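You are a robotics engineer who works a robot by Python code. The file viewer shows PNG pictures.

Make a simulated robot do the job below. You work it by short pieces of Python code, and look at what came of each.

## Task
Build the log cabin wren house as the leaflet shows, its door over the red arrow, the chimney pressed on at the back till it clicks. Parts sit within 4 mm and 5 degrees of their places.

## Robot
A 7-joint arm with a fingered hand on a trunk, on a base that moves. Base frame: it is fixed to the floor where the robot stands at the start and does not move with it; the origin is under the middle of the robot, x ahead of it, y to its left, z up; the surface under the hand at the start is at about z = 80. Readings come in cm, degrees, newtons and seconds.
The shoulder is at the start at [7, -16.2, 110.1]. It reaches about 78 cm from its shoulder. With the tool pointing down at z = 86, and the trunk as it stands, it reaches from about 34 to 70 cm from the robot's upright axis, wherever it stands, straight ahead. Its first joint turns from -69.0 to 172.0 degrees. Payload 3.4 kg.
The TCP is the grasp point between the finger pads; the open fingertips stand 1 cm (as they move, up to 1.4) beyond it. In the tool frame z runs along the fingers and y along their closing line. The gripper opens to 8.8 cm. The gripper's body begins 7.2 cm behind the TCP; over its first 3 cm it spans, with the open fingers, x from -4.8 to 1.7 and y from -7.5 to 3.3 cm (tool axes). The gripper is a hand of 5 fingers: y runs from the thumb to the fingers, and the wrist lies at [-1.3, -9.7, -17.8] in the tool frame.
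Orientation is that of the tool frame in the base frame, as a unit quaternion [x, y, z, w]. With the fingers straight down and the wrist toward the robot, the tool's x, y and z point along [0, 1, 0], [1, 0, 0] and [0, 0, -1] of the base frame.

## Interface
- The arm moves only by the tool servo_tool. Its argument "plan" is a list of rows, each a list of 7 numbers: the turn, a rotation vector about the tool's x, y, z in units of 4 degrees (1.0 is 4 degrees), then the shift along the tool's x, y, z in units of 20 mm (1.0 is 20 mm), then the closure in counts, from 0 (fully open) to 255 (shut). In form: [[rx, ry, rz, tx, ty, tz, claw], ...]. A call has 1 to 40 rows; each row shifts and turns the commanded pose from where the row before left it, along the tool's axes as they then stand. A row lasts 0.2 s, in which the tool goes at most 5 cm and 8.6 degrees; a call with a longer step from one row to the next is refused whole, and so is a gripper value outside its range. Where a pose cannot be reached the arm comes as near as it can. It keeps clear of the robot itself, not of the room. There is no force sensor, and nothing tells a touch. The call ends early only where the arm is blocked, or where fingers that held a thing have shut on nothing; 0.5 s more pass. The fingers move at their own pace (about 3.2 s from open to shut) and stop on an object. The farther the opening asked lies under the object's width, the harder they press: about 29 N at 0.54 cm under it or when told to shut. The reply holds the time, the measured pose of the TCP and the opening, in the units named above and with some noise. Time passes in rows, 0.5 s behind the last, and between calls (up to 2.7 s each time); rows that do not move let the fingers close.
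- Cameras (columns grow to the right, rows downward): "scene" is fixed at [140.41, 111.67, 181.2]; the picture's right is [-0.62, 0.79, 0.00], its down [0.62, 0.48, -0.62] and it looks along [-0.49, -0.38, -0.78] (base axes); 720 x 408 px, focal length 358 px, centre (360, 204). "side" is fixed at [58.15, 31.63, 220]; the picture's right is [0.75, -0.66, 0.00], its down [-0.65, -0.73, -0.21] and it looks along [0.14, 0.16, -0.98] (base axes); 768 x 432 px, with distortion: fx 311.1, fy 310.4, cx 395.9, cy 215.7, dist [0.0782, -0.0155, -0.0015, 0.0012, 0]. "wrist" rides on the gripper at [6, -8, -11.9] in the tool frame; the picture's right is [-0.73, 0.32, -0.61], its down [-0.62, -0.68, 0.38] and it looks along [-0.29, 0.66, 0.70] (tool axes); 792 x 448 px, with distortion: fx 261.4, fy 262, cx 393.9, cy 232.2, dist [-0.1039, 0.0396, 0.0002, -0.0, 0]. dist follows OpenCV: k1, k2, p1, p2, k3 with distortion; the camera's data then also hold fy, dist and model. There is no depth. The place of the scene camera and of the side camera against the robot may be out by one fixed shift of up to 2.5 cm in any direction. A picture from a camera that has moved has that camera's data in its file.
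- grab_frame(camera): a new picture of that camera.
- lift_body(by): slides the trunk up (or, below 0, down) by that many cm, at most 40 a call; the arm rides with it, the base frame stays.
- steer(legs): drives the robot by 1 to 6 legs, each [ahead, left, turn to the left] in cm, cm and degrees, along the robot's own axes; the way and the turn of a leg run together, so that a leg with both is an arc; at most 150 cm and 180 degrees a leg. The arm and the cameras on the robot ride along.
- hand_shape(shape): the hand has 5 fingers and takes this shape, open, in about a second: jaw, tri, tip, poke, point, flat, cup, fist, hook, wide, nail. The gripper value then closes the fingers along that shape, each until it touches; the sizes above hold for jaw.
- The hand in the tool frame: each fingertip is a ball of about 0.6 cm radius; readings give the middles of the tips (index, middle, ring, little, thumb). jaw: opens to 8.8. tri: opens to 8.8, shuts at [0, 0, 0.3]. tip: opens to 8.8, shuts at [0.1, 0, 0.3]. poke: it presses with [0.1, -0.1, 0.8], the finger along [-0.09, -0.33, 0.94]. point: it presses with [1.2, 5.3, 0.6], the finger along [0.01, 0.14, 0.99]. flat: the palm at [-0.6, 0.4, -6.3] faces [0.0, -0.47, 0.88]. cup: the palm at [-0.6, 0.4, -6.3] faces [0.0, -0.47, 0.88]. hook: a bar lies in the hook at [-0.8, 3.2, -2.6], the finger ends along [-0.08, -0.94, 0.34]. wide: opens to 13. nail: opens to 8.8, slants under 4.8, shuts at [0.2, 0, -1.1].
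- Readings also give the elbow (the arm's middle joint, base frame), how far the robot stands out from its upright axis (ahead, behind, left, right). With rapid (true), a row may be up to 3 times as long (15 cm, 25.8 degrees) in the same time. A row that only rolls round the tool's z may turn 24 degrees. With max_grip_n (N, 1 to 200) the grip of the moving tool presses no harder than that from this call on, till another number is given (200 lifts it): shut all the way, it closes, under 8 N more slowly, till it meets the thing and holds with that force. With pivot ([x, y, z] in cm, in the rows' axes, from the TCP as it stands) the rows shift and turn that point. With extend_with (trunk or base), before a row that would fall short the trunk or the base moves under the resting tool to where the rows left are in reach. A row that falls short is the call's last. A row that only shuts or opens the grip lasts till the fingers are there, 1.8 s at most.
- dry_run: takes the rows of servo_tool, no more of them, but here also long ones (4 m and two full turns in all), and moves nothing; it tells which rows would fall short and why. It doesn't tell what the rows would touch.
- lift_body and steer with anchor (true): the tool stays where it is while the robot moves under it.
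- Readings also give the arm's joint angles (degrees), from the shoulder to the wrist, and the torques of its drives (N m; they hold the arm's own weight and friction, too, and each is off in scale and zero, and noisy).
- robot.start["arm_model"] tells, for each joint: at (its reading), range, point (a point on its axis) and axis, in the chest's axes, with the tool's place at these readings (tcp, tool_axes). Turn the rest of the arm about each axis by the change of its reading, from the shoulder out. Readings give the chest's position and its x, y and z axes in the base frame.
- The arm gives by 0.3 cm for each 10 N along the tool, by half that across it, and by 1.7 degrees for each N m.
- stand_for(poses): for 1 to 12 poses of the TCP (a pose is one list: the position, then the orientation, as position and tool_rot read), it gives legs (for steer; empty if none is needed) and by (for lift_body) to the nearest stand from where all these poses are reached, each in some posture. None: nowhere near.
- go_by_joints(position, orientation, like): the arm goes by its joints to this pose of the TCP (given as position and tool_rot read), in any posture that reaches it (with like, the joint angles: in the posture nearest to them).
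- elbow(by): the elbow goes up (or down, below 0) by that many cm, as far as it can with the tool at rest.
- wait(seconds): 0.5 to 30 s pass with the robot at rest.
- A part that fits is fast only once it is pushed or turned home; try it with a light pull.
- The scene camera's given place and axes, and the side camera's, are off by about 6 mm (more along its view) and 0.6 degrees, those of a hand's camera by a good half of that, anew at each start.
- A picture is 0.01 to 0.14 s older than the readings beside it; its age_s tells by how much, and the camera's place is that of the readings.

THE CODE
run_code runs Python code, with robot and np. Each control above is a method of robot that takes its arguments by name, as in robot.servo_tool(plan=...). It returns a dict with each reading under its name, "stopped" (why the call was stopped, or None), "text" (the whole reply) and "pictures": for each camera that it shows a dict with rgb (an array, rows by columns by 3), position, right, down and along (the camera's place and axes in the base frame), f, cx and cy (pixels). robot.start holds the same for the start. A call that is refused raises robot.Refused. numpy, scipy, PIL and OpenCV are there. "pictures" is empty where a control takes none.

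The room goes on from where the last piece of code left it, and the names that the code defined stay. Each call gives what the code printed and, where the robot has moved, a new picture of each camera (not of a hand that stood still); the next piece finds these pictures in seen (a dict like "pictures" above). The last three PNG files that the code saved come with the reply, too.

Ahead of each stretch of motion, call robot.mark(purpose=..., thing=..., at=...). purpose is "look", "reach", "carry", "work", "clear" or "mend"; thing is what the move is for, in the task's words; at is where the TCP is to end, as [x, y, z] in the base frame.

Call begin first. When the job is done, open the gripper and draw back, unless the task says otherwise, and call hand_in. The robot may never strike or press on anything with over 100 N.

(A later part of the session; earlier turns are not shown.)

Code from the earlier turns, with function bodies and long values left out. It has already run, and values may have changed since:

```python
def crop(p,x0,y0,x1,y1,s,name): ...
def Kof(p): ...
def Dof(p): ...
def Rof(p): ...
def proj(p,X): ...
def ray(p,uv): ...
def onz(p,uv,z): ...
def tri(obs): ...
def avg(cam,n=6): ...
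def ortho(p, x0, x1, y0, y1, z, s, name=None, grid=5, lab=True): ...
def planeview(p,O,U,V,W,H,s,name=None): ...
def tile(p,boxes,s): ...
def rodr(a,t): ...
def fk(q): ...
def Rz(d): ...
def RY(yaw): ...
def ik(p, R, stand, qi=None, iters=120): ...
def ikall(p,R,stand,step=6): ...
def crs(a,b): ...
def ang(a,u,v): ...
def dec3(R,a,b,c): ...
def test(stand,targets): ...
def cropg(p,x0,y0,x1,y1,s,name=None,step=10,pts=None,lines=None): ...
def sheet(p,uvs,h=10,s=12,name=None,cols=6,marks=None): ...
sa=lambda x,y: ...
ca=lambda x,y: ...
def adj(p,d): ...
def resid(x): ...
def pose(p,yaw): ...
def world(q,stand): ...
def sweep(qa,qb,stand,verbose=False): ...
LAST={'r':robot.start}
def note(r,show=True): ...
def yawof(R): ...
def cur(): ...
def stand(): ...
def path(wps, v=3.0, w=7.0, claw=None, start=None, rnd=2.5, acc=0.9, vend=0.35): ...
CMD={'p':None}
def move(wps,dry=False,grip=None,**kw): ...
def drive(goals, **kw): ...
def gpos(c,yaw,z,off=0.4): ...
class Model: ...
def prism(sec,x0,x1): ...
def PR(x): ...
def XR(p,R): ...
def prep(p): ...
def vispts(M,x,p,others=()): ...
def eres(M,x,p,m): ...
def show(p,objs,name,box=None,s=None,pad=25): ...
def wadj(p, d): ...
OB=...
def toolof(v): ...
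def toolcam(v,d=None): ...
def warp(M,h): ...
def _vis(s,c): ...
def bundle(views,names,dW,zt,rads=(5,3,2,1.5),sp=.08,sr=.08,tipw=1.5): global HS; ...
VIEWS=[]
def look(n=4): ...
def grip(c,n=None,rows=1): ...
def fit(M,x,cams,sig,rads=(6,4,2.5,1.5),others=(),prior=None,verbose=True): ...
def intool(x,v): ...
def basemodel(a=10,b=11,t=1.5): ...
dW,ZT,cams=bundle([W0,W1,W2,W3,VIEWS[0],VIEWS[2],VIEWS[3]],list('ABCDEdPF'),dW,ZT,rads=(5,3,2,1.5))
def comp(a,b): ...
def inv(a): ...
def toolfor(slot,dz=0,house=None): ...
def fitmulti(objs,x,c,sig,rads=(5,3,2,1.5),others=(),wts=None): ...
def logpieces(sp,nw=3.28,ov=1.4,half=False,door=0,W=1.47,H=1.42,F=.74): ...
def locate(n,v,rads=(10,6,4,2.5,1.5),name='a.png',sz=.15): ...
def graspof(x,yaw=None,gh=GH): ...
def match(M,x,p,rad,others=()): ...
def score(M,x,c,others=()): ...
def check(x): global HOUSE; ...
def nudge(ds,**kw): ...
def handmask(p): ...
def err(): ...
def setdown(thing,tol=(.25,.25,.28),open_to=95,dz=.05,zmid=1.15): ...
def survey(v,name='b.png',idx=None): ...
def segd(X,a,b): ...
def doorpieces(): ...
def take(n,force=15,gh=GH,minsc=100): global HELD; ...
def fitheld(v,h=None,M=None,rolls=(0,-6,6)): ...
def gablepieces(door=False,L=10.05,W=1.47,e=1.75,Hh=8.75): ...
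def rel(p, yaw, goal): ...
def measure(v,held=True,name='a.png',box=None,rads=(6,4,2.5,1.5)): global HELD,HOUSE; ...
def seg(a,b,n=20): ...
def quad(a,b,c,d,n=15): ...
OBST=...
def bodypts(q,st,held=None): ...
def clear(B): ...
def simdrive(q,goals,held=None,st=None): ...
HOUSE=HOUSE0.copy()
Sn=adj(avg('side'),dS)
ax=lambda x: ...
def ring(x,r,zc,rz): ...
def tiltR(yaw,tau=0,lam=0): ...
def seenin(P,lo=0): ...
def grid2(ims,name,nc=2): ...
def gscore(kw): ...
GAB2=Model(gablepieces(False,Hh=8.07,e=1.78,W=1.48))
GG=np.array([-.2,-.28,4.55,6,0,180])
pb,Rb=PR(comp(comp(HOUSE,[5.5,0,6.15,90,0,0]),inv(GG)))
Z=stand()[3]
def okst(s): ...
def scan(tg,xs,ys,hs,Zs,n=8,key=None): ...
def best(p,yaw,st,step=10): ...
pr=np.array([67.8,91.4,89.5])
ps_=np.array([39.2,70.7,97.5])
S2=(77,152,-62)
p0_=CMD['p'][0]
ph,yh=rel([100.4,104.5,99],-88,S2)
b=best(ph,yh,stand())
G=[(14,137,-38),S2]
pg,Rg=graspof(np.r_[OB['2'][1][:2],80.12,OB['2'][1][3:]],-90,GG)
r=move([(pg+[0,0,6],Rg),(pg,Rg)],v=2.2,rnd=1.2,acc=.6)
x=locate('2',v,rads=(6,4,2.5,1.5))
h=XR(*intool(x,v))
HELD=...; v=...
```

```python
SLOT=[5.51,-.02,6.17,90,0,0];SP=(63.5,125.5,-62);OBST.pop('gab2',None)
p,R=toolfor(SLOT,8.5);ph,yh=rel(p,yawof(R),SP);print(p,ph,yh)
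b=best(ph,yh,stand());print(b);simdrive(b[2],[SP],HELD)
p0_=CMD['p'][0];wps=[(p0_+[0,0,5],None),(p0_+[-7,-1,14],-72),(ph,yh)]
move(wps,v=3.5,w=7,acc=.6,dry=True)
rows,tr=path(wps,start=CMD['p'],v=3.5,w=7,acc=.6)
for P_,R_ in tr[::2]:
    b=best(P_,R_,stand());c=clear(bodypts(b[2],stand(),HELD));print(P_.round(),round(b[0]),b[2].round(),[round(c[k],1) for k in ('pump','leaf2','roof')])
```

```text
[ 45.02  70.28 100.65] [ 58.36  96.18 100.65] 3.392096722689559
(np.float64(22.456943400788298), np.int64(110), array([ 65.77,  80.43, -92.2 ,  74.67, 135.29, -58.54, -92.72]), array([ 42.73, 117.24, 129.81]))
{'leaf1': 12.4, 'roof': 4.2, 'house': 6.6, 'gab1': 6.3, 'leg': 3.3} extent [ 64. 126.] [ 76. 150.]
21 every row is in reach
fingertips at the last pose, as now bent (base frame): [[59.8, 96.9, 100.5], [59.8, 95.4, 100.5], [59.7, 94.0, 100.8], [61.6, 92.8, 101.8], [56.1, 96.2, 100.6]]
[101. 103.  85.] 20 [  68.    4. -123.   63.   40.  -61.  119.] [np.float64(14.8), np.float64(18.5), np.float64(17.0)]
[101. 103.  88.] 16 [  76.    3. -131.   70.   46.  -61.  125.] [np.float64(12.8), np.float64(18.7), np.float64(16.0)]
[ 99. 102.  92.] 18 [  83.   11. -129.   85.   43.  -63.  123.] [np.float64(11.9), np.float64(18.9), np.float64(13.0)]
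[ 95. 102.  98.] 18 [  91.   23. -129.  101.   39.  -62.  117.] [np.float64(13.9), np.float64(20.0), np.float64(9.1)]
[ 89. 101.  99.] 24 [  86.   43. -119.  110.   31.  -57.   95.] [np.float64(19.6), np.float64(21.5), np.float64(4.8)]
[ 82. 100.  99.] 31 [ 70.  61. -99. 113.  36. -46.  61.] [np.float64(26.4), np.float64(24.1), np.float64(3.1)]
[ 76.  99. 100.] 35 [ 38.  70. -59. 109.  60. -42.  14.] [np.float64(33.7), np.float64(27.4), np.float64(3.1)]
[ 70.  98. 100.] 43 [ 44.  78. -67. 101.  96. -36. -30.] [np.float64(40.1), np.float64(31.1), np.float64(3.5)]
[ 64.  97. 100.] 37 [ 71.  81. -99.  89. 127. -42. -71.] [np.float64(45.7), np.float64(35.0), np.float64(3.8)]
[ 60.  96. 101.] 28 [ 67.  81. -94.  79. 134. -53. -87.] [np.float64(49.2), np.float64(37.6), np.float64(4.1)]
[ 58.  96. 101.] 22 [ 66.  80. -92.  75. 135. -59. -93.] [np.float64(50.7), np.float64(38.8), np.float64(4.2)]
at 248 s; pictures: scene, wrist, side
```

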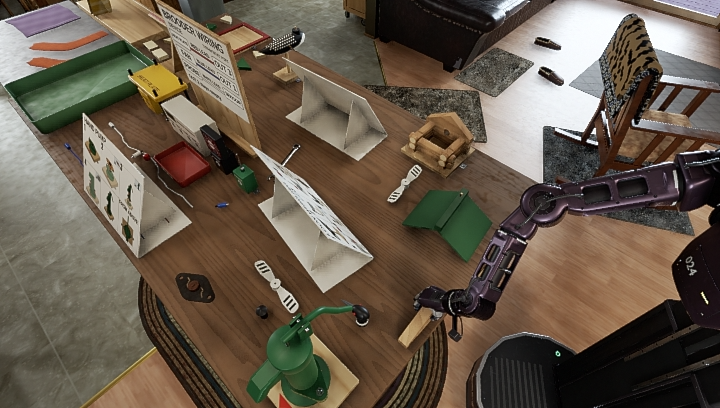

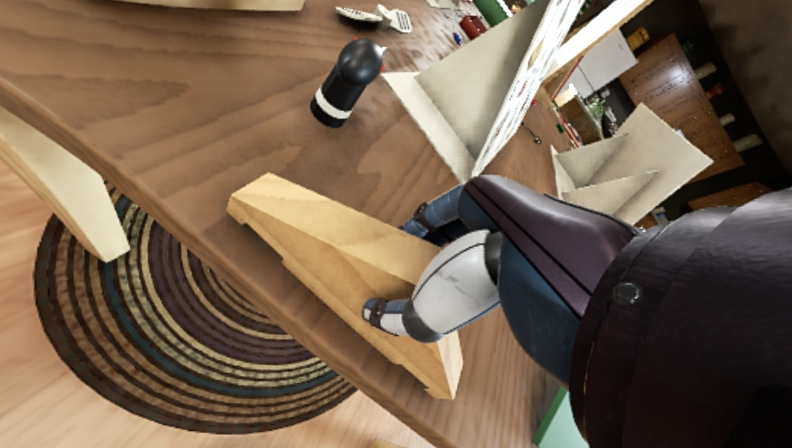

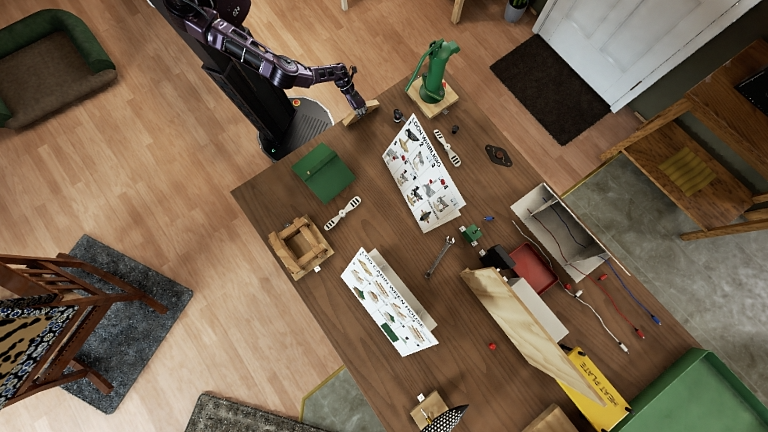

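```python
robot.mark(purpose='carry',thing='plain gable',at=toolfor(SLOT,0)[0].tolist())
wps=[(p0_+[0,0,5],None),(p0_+[-7,-2,15.5],-72),(ph,yh)]
r=move(wps,v=3,w=6.5,acc=.6)
if not r['stopped'] and r['gripper_width']>1.5:
    v=look();HELD=(GAB2,fitheld(v,rolls=(0,-3,3)))
    r=drive([SP]);measure(look(),rads=(10,6,4,2.5,1.5))
```

```text
t 252.7 stop None pos [58.17, 96.25, 100.99] yaw 3.56 ztilt [ 0.17 -0.16] w 2.36 
   q [81.7, 80.5, -110.8, 75.4, 139.6, -56.9, -95.0] tq [8.18, 1.37, 7.12, -0.06, 0.38, -0.06, 0.0] 
   elbow [42.76, 116.9, 130.99] base [76.85, 151.8, -61.8] chest [76.56, 151.41, 133.06]
view 80 tool [ 58.29  96.24 100.73] yaw 3.73 tilt [ 0.14 -0.17]
  held 244 [  -0.26   -0.32    4.49    5.78   -0.42 -179.63]
  held 244 [  -0.27   -0.32    4.49    5.77   -0.41 -179.62]
  held 244 [  -0.26   -0.32    4.49    5.83   -0.52 -179.67]
legs [[16.7, -23.7, -0.1]]
t 255.1 stop None pos [44.93, 70.39, 100.87] yaw 3.56 ztilt [ 0.17 -0.16] w 2.36 
   q [81.7, 80.5, -110.8, 75.3, 139.6, -56.9, -94.9] tq [8.26, 1.52, 7.29, 0.31, 0.39, -0.03, -0.07] 
   elbow [29.65, 91.38, 130.83] base [63.82, 125.89, -62.0] chest [63.35, 125.69, 133.03]
view 81 tool [ 45.06  70.36 100.73] yaw 3.51 tilt [ 0.1  -0.05]
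  held 247 [  -0.25   -0.31    4.52    6.25   -0.4  -179.52]
  held 247 [  -0.24   -0.31    4.52    6.27   -0.43 -179.58]
  held 247 [  -0.24   -0.31    4.52    6.24   -0.4  -179.53]
house [39.22 70.69 81.32 -4.6   0.36  0.07] sd [0.01 0.01 0.02 0.05 0.06 0.07] n [127, 74, 58, 50, 50, 0, 203, 151, 131, 120] rms 0.35
held in house frame [ 5.49 -0.13 14.92 91.85  0.52  0.01]
at 255 s; pictures: scene, wrist, side, a.png
```

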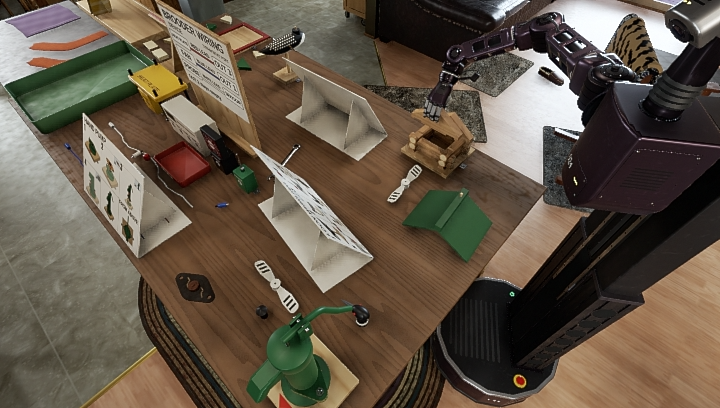

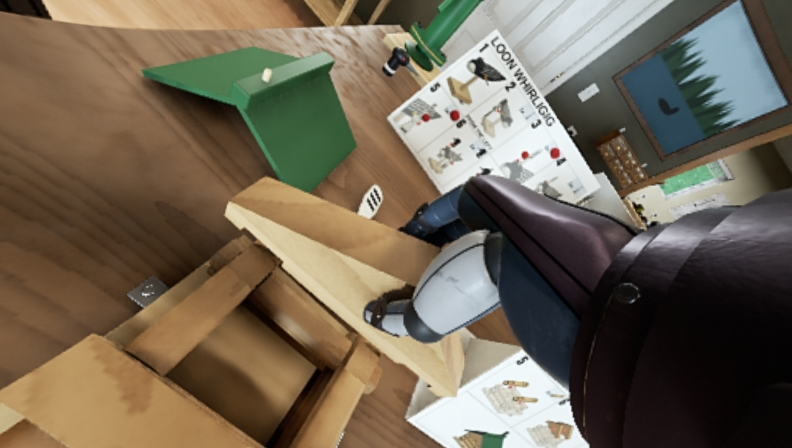

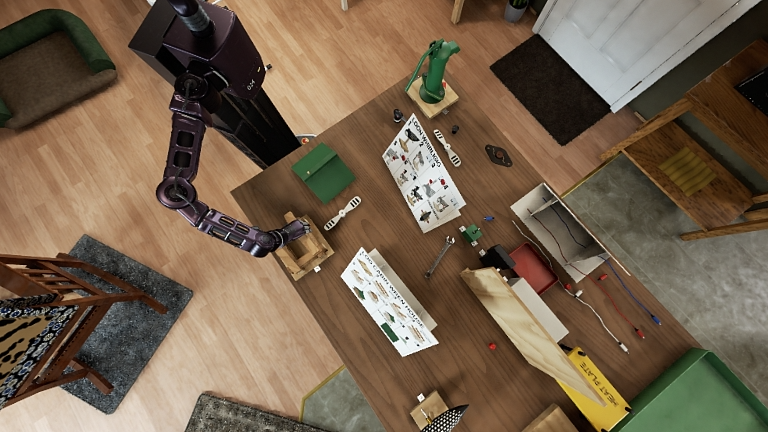

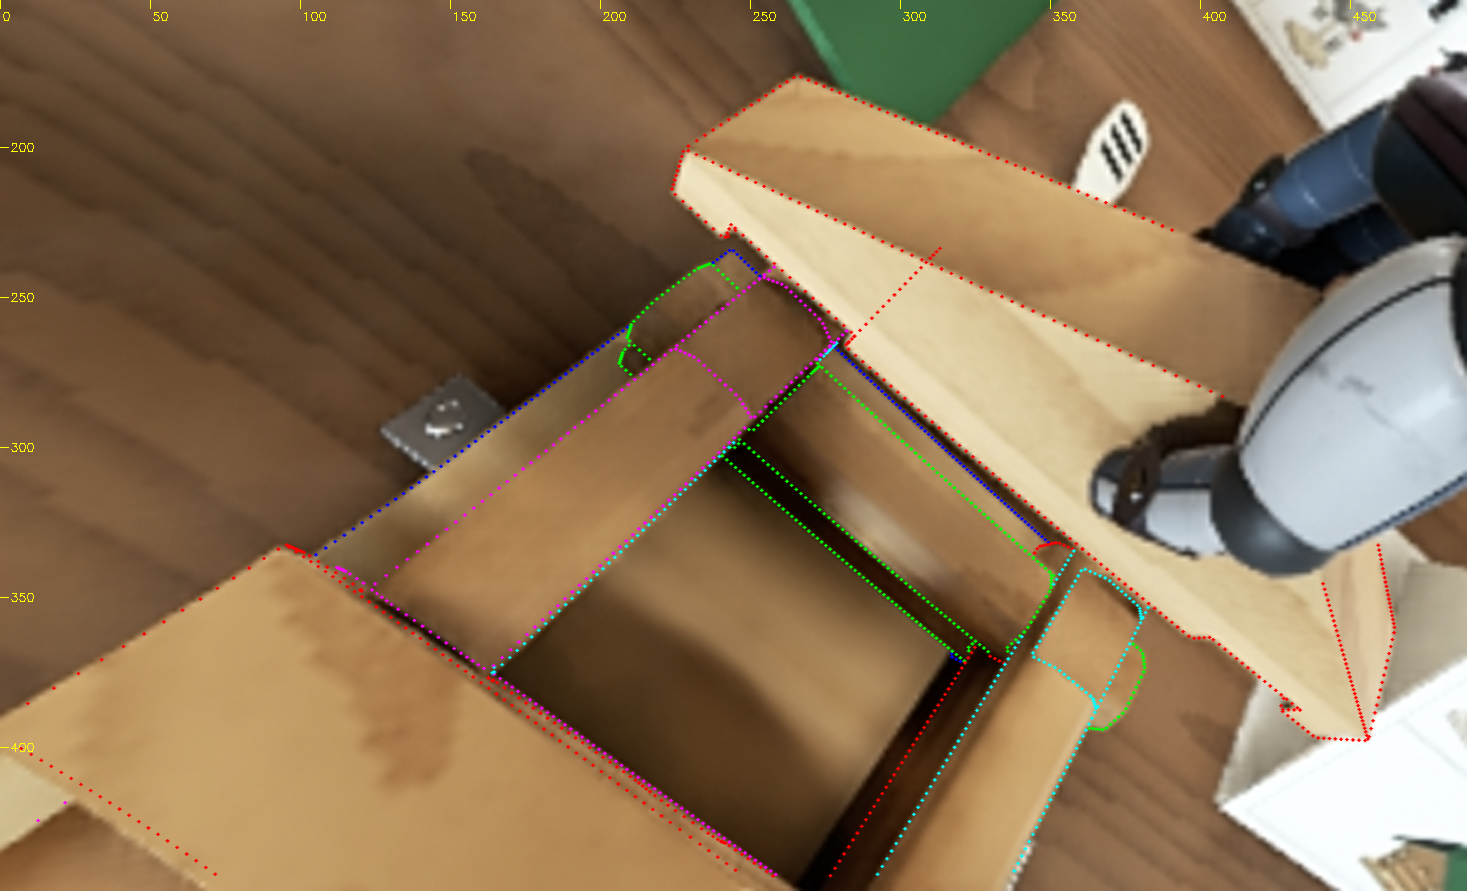

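```python
HOUSE=np.r_[HOUSE[:2],81.42,HOUSE[3],.1,0]
p,R=toolfor(SLOT,1.75)
move([(p+[0,0,2],R),(p,R)],v=1.6,acc=.5,rnd=1); measure(look()); print(err())
```

```text
t 257.0 stop None pos [44.88, 70.6, 94.11] yaw 1.70 ztilt [0.4  0.25] w 2.36 
   q [68.1, 73.8, -109.4, 66.4, 150.9, -51.0, -106.2] tq [9.47, 3.8, 6.01, -0.03, 0.3, -0.12, 0.0] 
   elbow [31.92, 89.31, 128.19] base [63.81, 125.88, -62.0] chest [63.4, 125.63, 133.05]
view 82 tool [45.08 70.67 93.87] yaw 1.79 tilt [0.4 0.2]
  held 242 [  -0.3    -0.33    4.51    8.08   -1.51 -179.7 ]
  held 242 [  -0.3    -0.32    4.51    8.1    -1.52 -179.76]
  held 242 [  -0.3    -0.33    4.51    8.11   -1.55 -179.74]
house [39.3  70.76 81.29 -4.49  0.01  0.2 ] sd [0.01 0.01 0.01 0.05 0.05 0.06] n [50, 64, 47, 40, 35, 6, 91, 109, 70, 79] rms 0.38
held in house frame [ 5.51  0.07  8.06 88.19  1.46 -0.08]
(array([ 5.51,  0.07,  8.06, 88.19,  1.46, -0.08]), array([-0.  ,  0.09,  1.89, -1.81,  1.46, -0.08]))
at 257 s; pictures: scene, wrist, side, a.png
```

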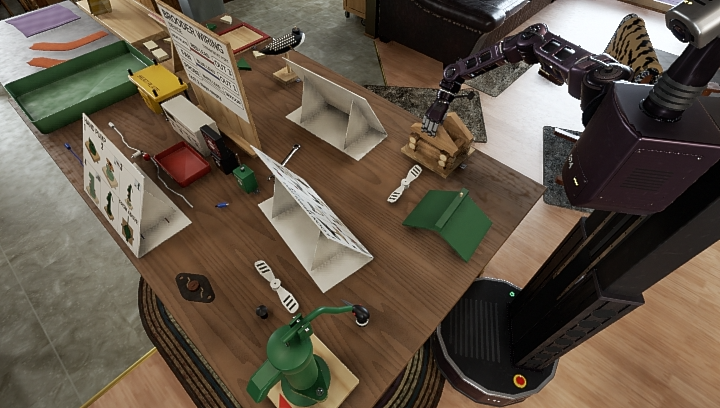

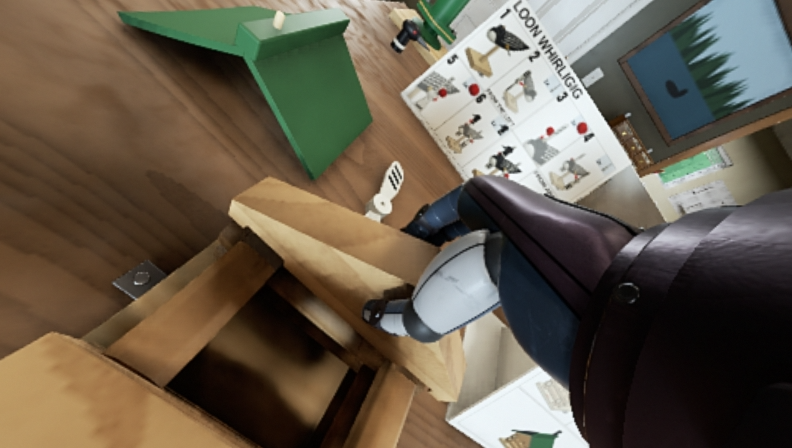

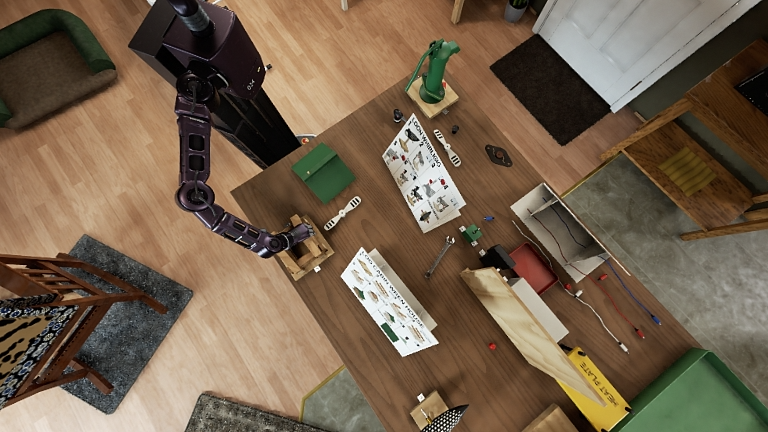

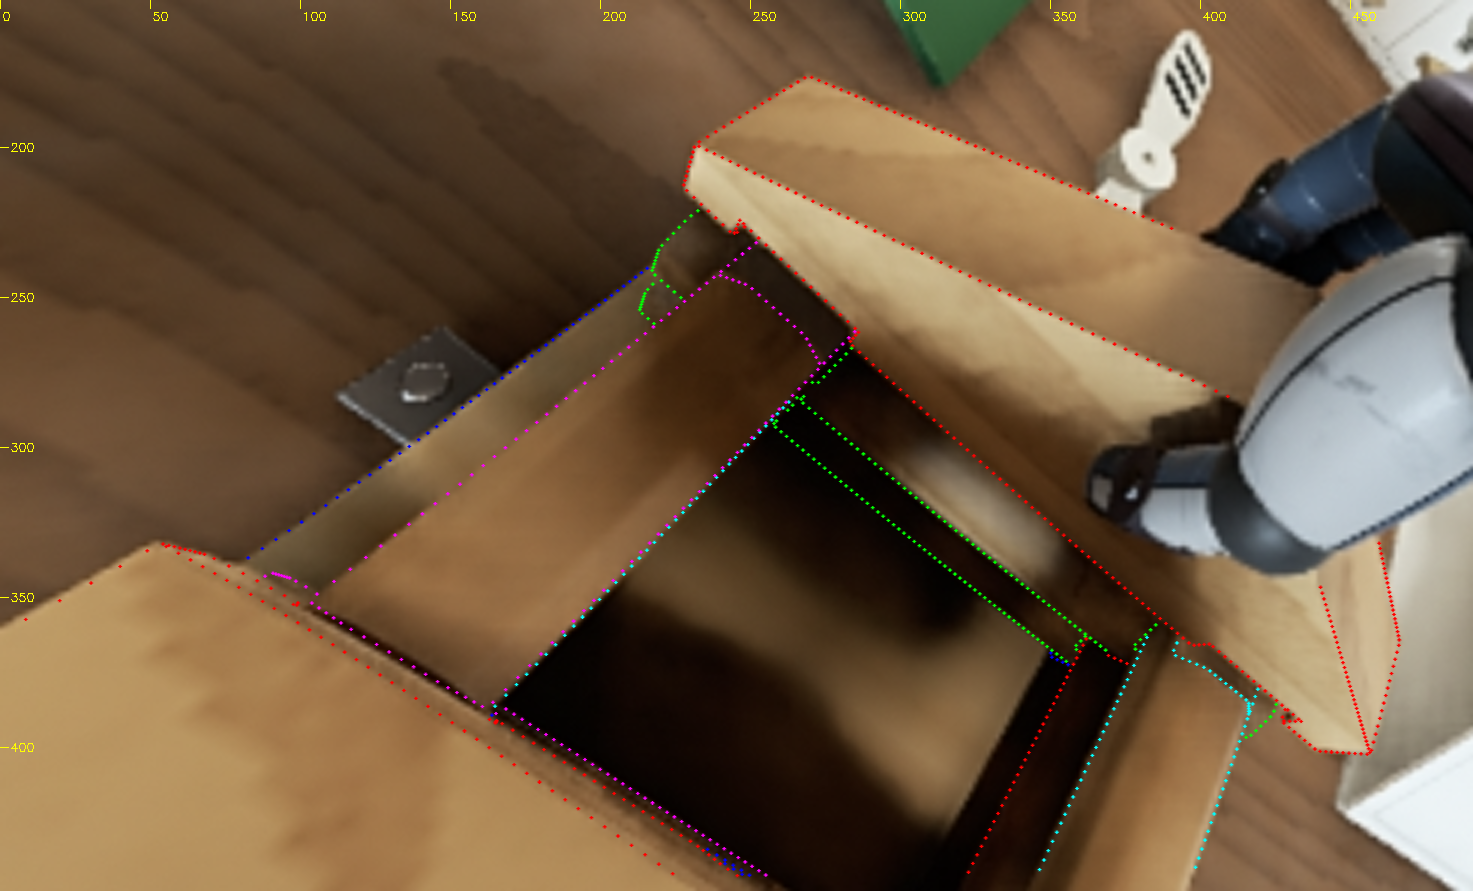

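```python
SKIP=[8];v=look(8);measure(v,box=(170,160,480,448));print(err(),LAST['r']['fingertips'])
```

```text
view 83 tool [45.08 70.67 93.87] yaw 1.79 tilt [0.4 0.2]
  held 242 [  -0.3    -0.33    4.51    8.11   -1.55 -179.72]
  held 242 [  -0.3    -0.33    4.51    8.11   -1.54 -179.73]
  held 242 [  -0.3    -0.33    4.51    8.1    -1.54 -179.72]
house [39.29 70.76 81.29 -4.44 -0.11  0.22] sd [0.01 0.01 0.01 0.06 0.08 0.06] n [50, 63, 47, 40, 35, 2, 90, 119, 70] rms 0.41
held in house frame [ 5.53  0.07  8.05 88.12  1.52  0.  ]
(array([ 5.53,  0.07,  8.05, 88.12,  1.52,  0.  ]), array([ 0.02,  0.09,  1.88, -1.88,  1.52,  0.  ])) [[0.31, 1.68, 0.25], [-0.75, 1.6, 0.22], [-2.31, 1.39, 0.01], [-3.44, 3.32, -0.95], [0.18, -2.07, 0.18]]
at 257 s; pictures: a.png
```

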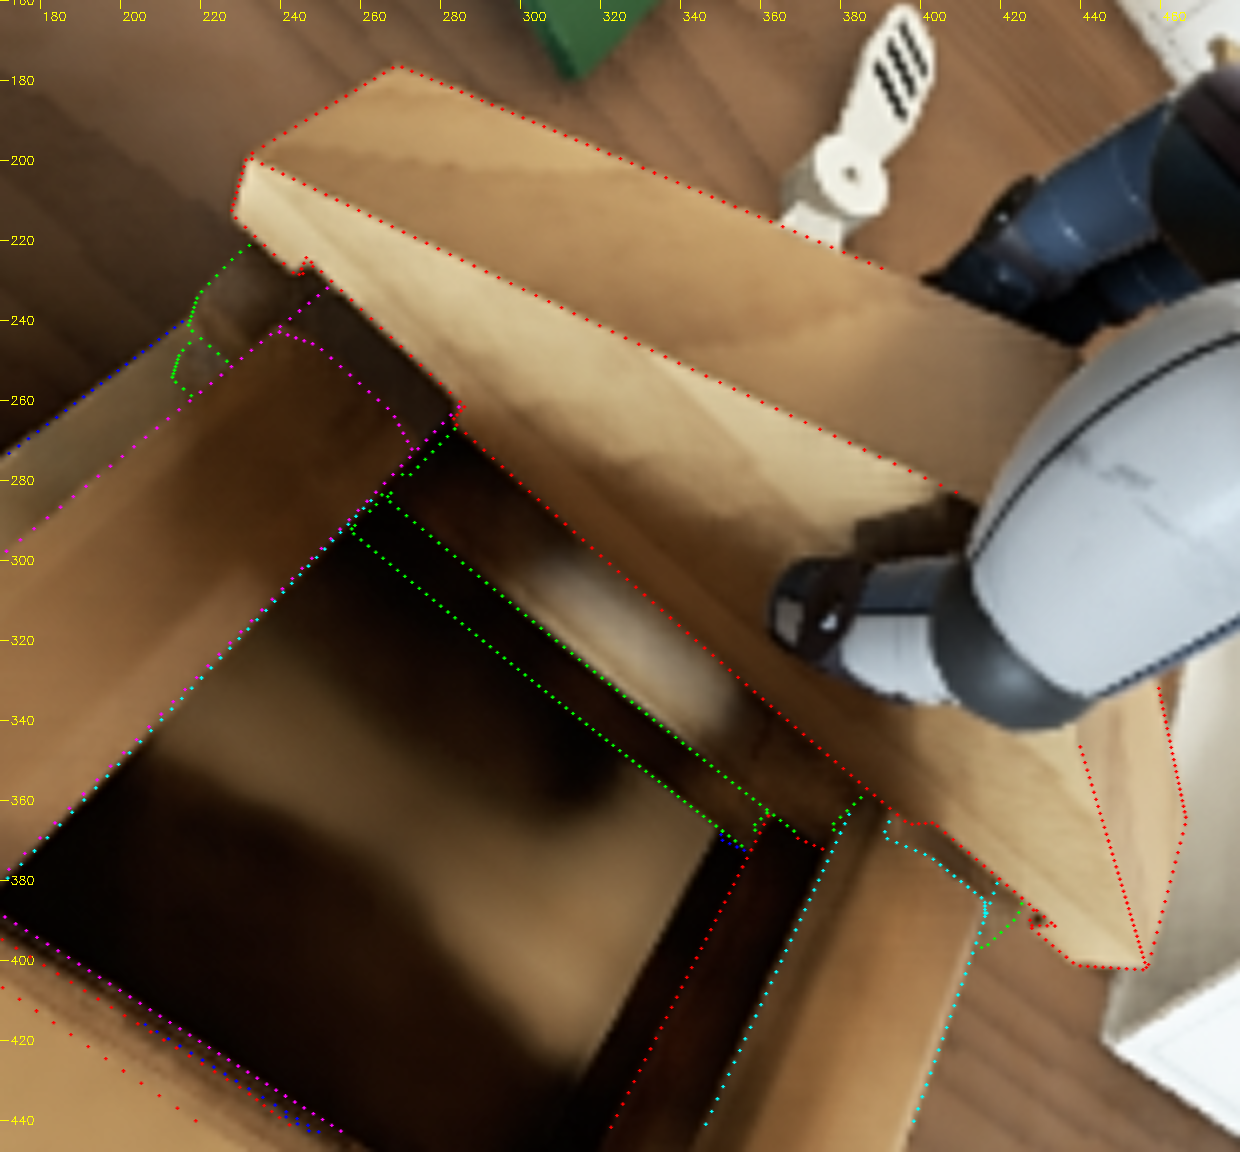

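```python
SKIP=[];HOUSE=np.r_[HOUSE[:3],-4.55,0,.1]
print(setdown('plain gable',open_to=88,dz=.1))
```

```text
t 257.8 stop None pos [44.94, 70.44, 93.35] yaw 3.32 ztilt [0.44 1.63] w 2.38 
   q [63.0, 71.0, -103.5, 60.9, 149.7, -55.4, -107.1] tq [9.25, 5.33, 5.62, -0.44, 0.49, -0.18, -0.12] 
   elbow [32.66, 89.35, 126.66] base [63.81, 125.88, -62.0] chest [63.41, 125.62, 133.08]
view 84 tool [45.08 70.31 93.22] yaw 3.36 tilt [0.56 1.71]
  held 242 [  -0.29   -0.32    4.53    7.62   -1.01 -179.5 ]
  held 241 [  -0.29   -0.31    4.53    7.64   -1.06 -179.56]
  held 233 [  -0.29   -0.31    4.53    7.65   -0.96 -179.88]
house [39.21 70.71 81.43 -4.59  0.09  0.05] sd [0.01 0.01 0.01 0.04 0.05 0.06] n [52, 63, 45, 45, 34, 3, 90, 110, 65, 71] rms 0.39
held in house frame [ 5.63 -0.12  7.26 90.35 -0.68 -0.01]
t 258.9 stop None pos [44.86, 70.45, 92.36] yaw 2.83 ztilt [0.46 0.98] w 2.38 
   q [57.8, 70.9, -98.1, 60.6, 148.5, -54.4, -107.6] tq [8.23, 5.77, 5.58, -1.12, 0.39, -0.26, -0.1] 
   elbow [32.95, 89.47, 125.95] base [63.81, 125.88, -62.0] chest [63.41, 125.65, 133.2]
view 85 tool [44.86 70.55 92.21] yaw 2.94 tilt [0.44 0.96]
  held 210 [  -0.29   -0.3     4.56    7.56   -1.97 -179.8 ]
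  held 210 [  -0.29   -0.3     4.56    7.6    -1.98 -179.79]
  held 210 [  -0.29   -0.3     4.56    7.6    -1.99 -179.8 ]
house [39.16 70.7  81.36 -4.53  0.08  0.11] sd [0.01 0.01 0.01 0.05 0.05 0.07] n [48, 67, 43, 43, 35, 2, 72, 79, 63, 81] rms 0.41
held in house frame [ 5.46  0.06  6.29 89.9   1.09 -0.25]
t 260.2 stop None pos [44.83, 70.47, 92.37] yaw 2.83 ztilt [0.46 0.98] w 5.84 
   q [57.9, 70.9, -98.1, 60.6, 148.5, -54.4, -107.6] tq [8.74, 5.76, 5.42, -0.21, 0.34, -0.17, -0.07] 
   elbow [32.95, 89.47, 125.95] base [63.81, 125.88, -62.0] chest [63.4, 125.67, 133.19]
   tips [[0.47, 3.5, 0.38], [-0.87, 3.48, 0.34], [-2.41, 3.59, 0.09], [-3.58, 3.82, -1.17], [0.07, -3.52, 0.31]]
view 86 tool [44.83 70.55 92.23] yaw 2.93 tilt [0.4  0.95]
fit [44.63 70.31 87.57 85.46  0.42 -0.12] sd [0.02 0.02 0.02 0.15 0.27 0.19] n [252] rms 0.26
house [39.15 70.71 81.36 -4.49  0.05  0.07] sd [0.01 0.01 0.01 0.05 0.05 0.07] n [48, 58, 44, 43, 34, 3, 63, 79, 61, 79] rms 0.39
placed at [ 5.48  0.04  6.21 89.95  0.49 -0.18]
True
at 260 s; pictures: scene, wrist, side, b.png, a.png
```

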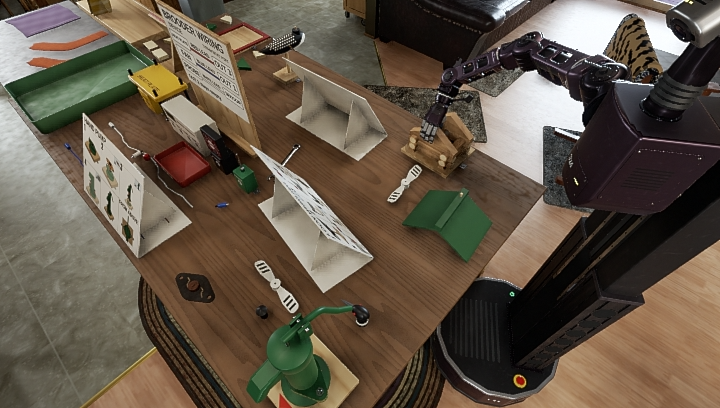

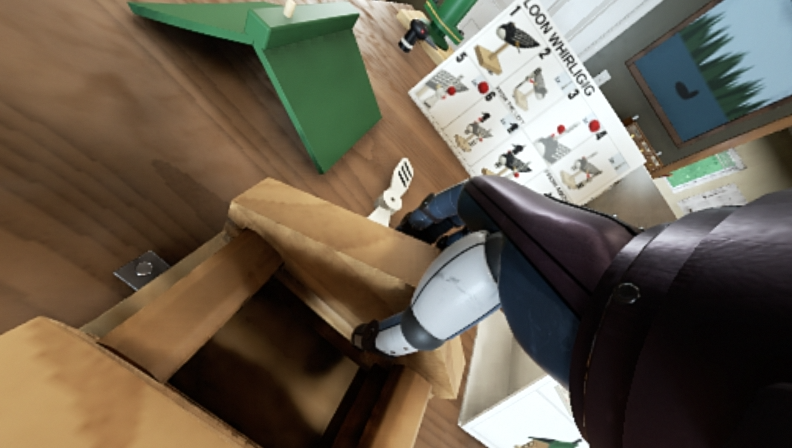

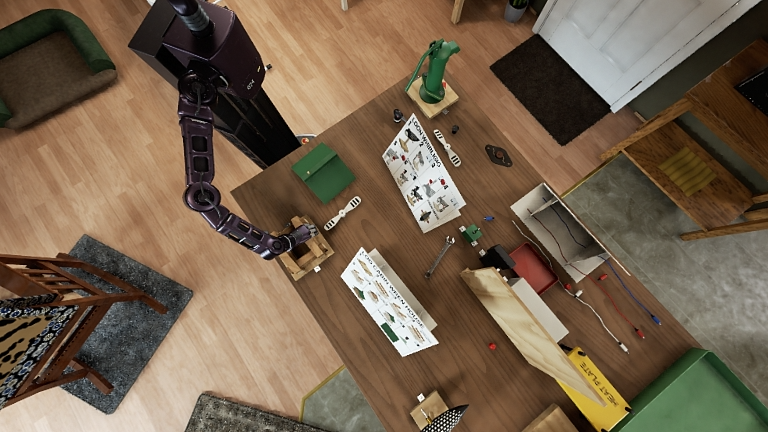

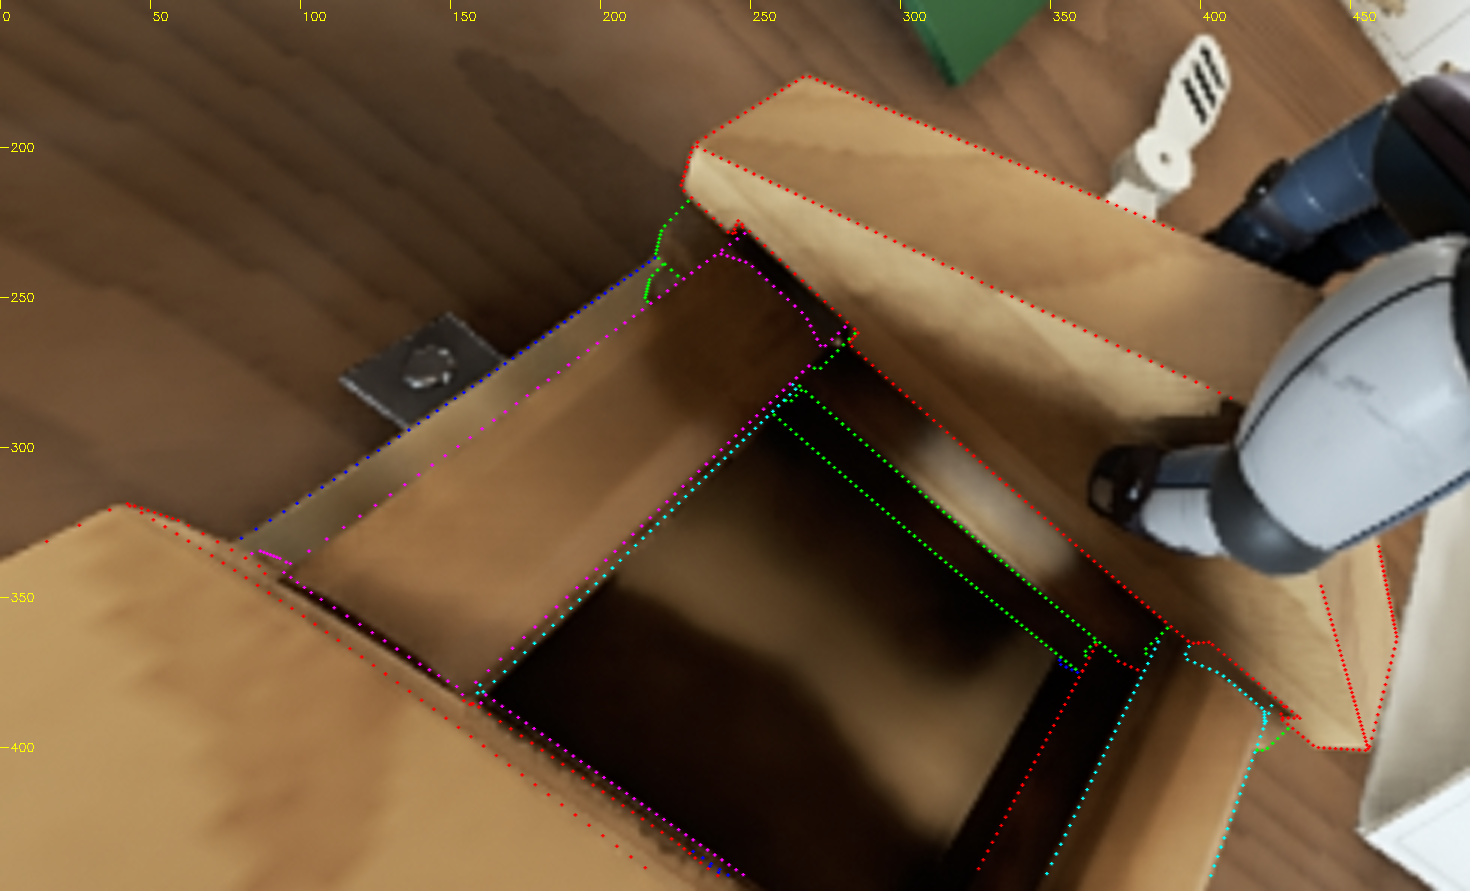

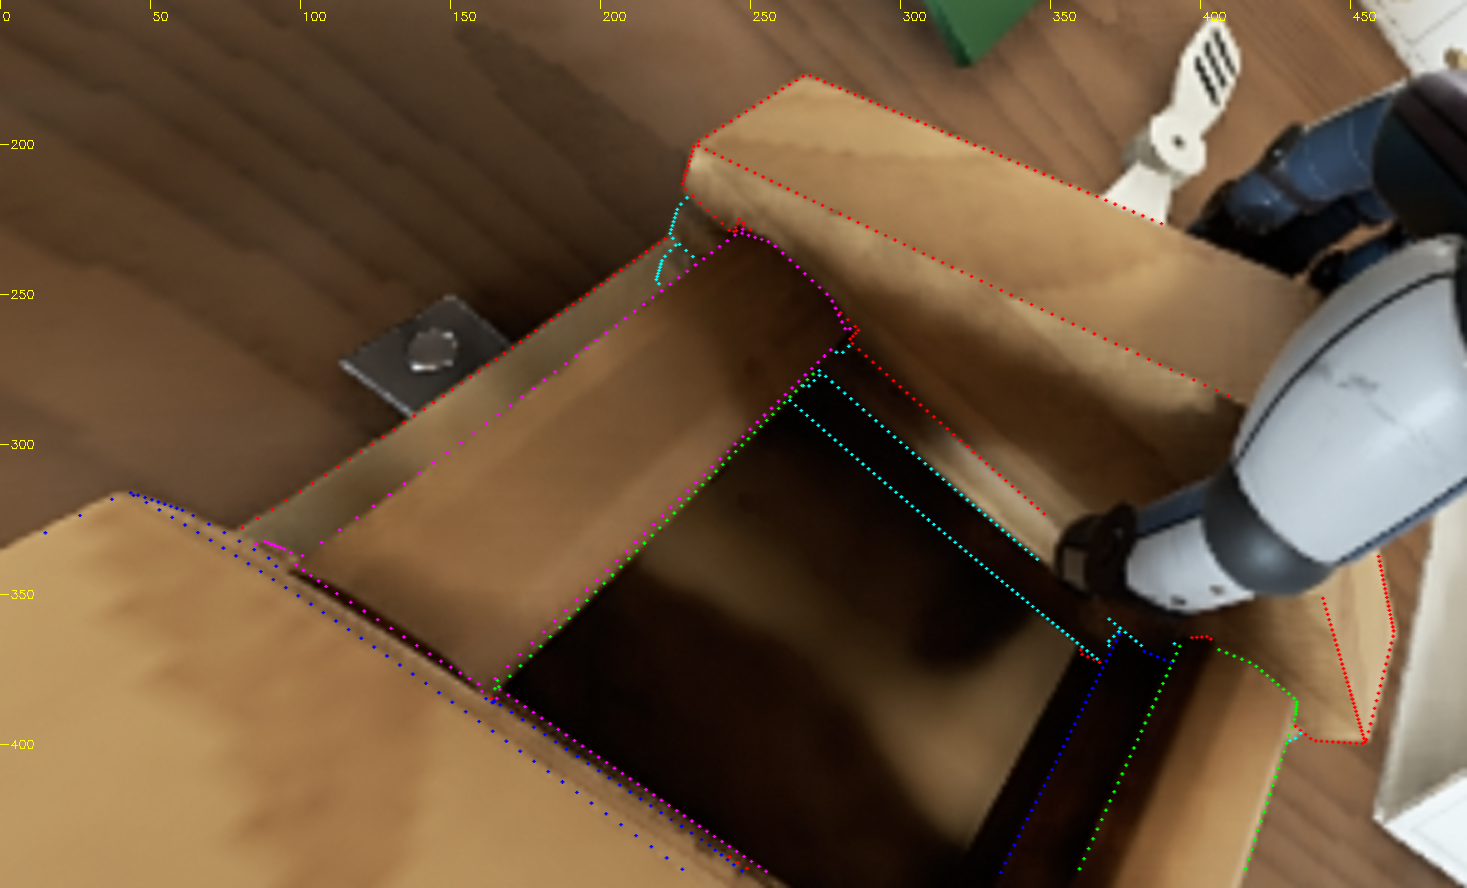

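```python
OBST['gab2']=(np.vstack([seg([43.9,60.3,89.4],[44.7,70.3,95.7]),seg([45.5,80.3,89.4],[44.7,70.3,95.7])]),1.5)
RP=np.array([[58.5,79.5,80.3],[58.3,103,80.3],[77.5,79.5,80.3],[58.4,91.3,90.5],[77.3,91.5,90.5]])
seenin(RP)
cropg(VIEWS[81],130,30,370,200,6,'a.png',10)
cropg(VIEWS[83],110,0,385,190,5,'b.png',10)
uv=proj(wadj(VIEWS[8],dW),RP);print(uv)
cropg(VIEWS[8],330,40,560,260,5,'c.png',10)
```

```text
3 [ 31.2  75.3 125. ] d 55 [262. 142.] 0
27 [ 31.   69.1 116.6] d 52 [261.  89.] 0
37 [ 26.9  73.1 124.8] d 58 [275. 128.] 0
51 [149.8  50.1 111.9] d 96 [503. 160.] 1
52 [145.9  58.9  98.2] d 87 [531. 123.] 0
53 [145.6  58.7  93.6] d 86 [542. 109.] 0
54 [145.6  58.7  93.6] d 86 [542. 109.] 0
55 [148.8  51.5 112.2] d 95 [500. 158.] 1
61 [ 40.5  -5.3 113.2] d 102 [536. 118.] 0
62 [42.2 -5.7 95. ] d 98 [584.  60.] 0
63 [42.2 -5.8 95. ] d 98 [585.  60.] 0
64 [ 37.3  -6.9 114.5] d 104 [519. 133.] 1
73 [ 25.6  77.4 111. ] d 50 [323.  89.] 0
74 [ 25.7  77.2 106. ] d 47 [340.  59.] 0
81 [ 36.5  76.  112.7] d 43 [274. 114.] 0
82 [ 36.6  76.5 105.8] d 38 [282.  73.] 0
83 [ 36.6  76.5 105.8] d 38 [282.  73.] 0
84 [ 36.4  75.6 105.3] d 39 [288.  75.] 0
85 [ 36.3  76.1 104.2] d 38 [291.  65.] 0
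86 [ 36.3  76.1 104.3] d 38 [292.  65.] 0
[[534.55 273.68]
 [397.85 144.65]
 [525.73 183.39]
 [575.2  168.92]
 [545.78  88.54]]
at 260 s; pictures: a.png, b.png, c.png
```

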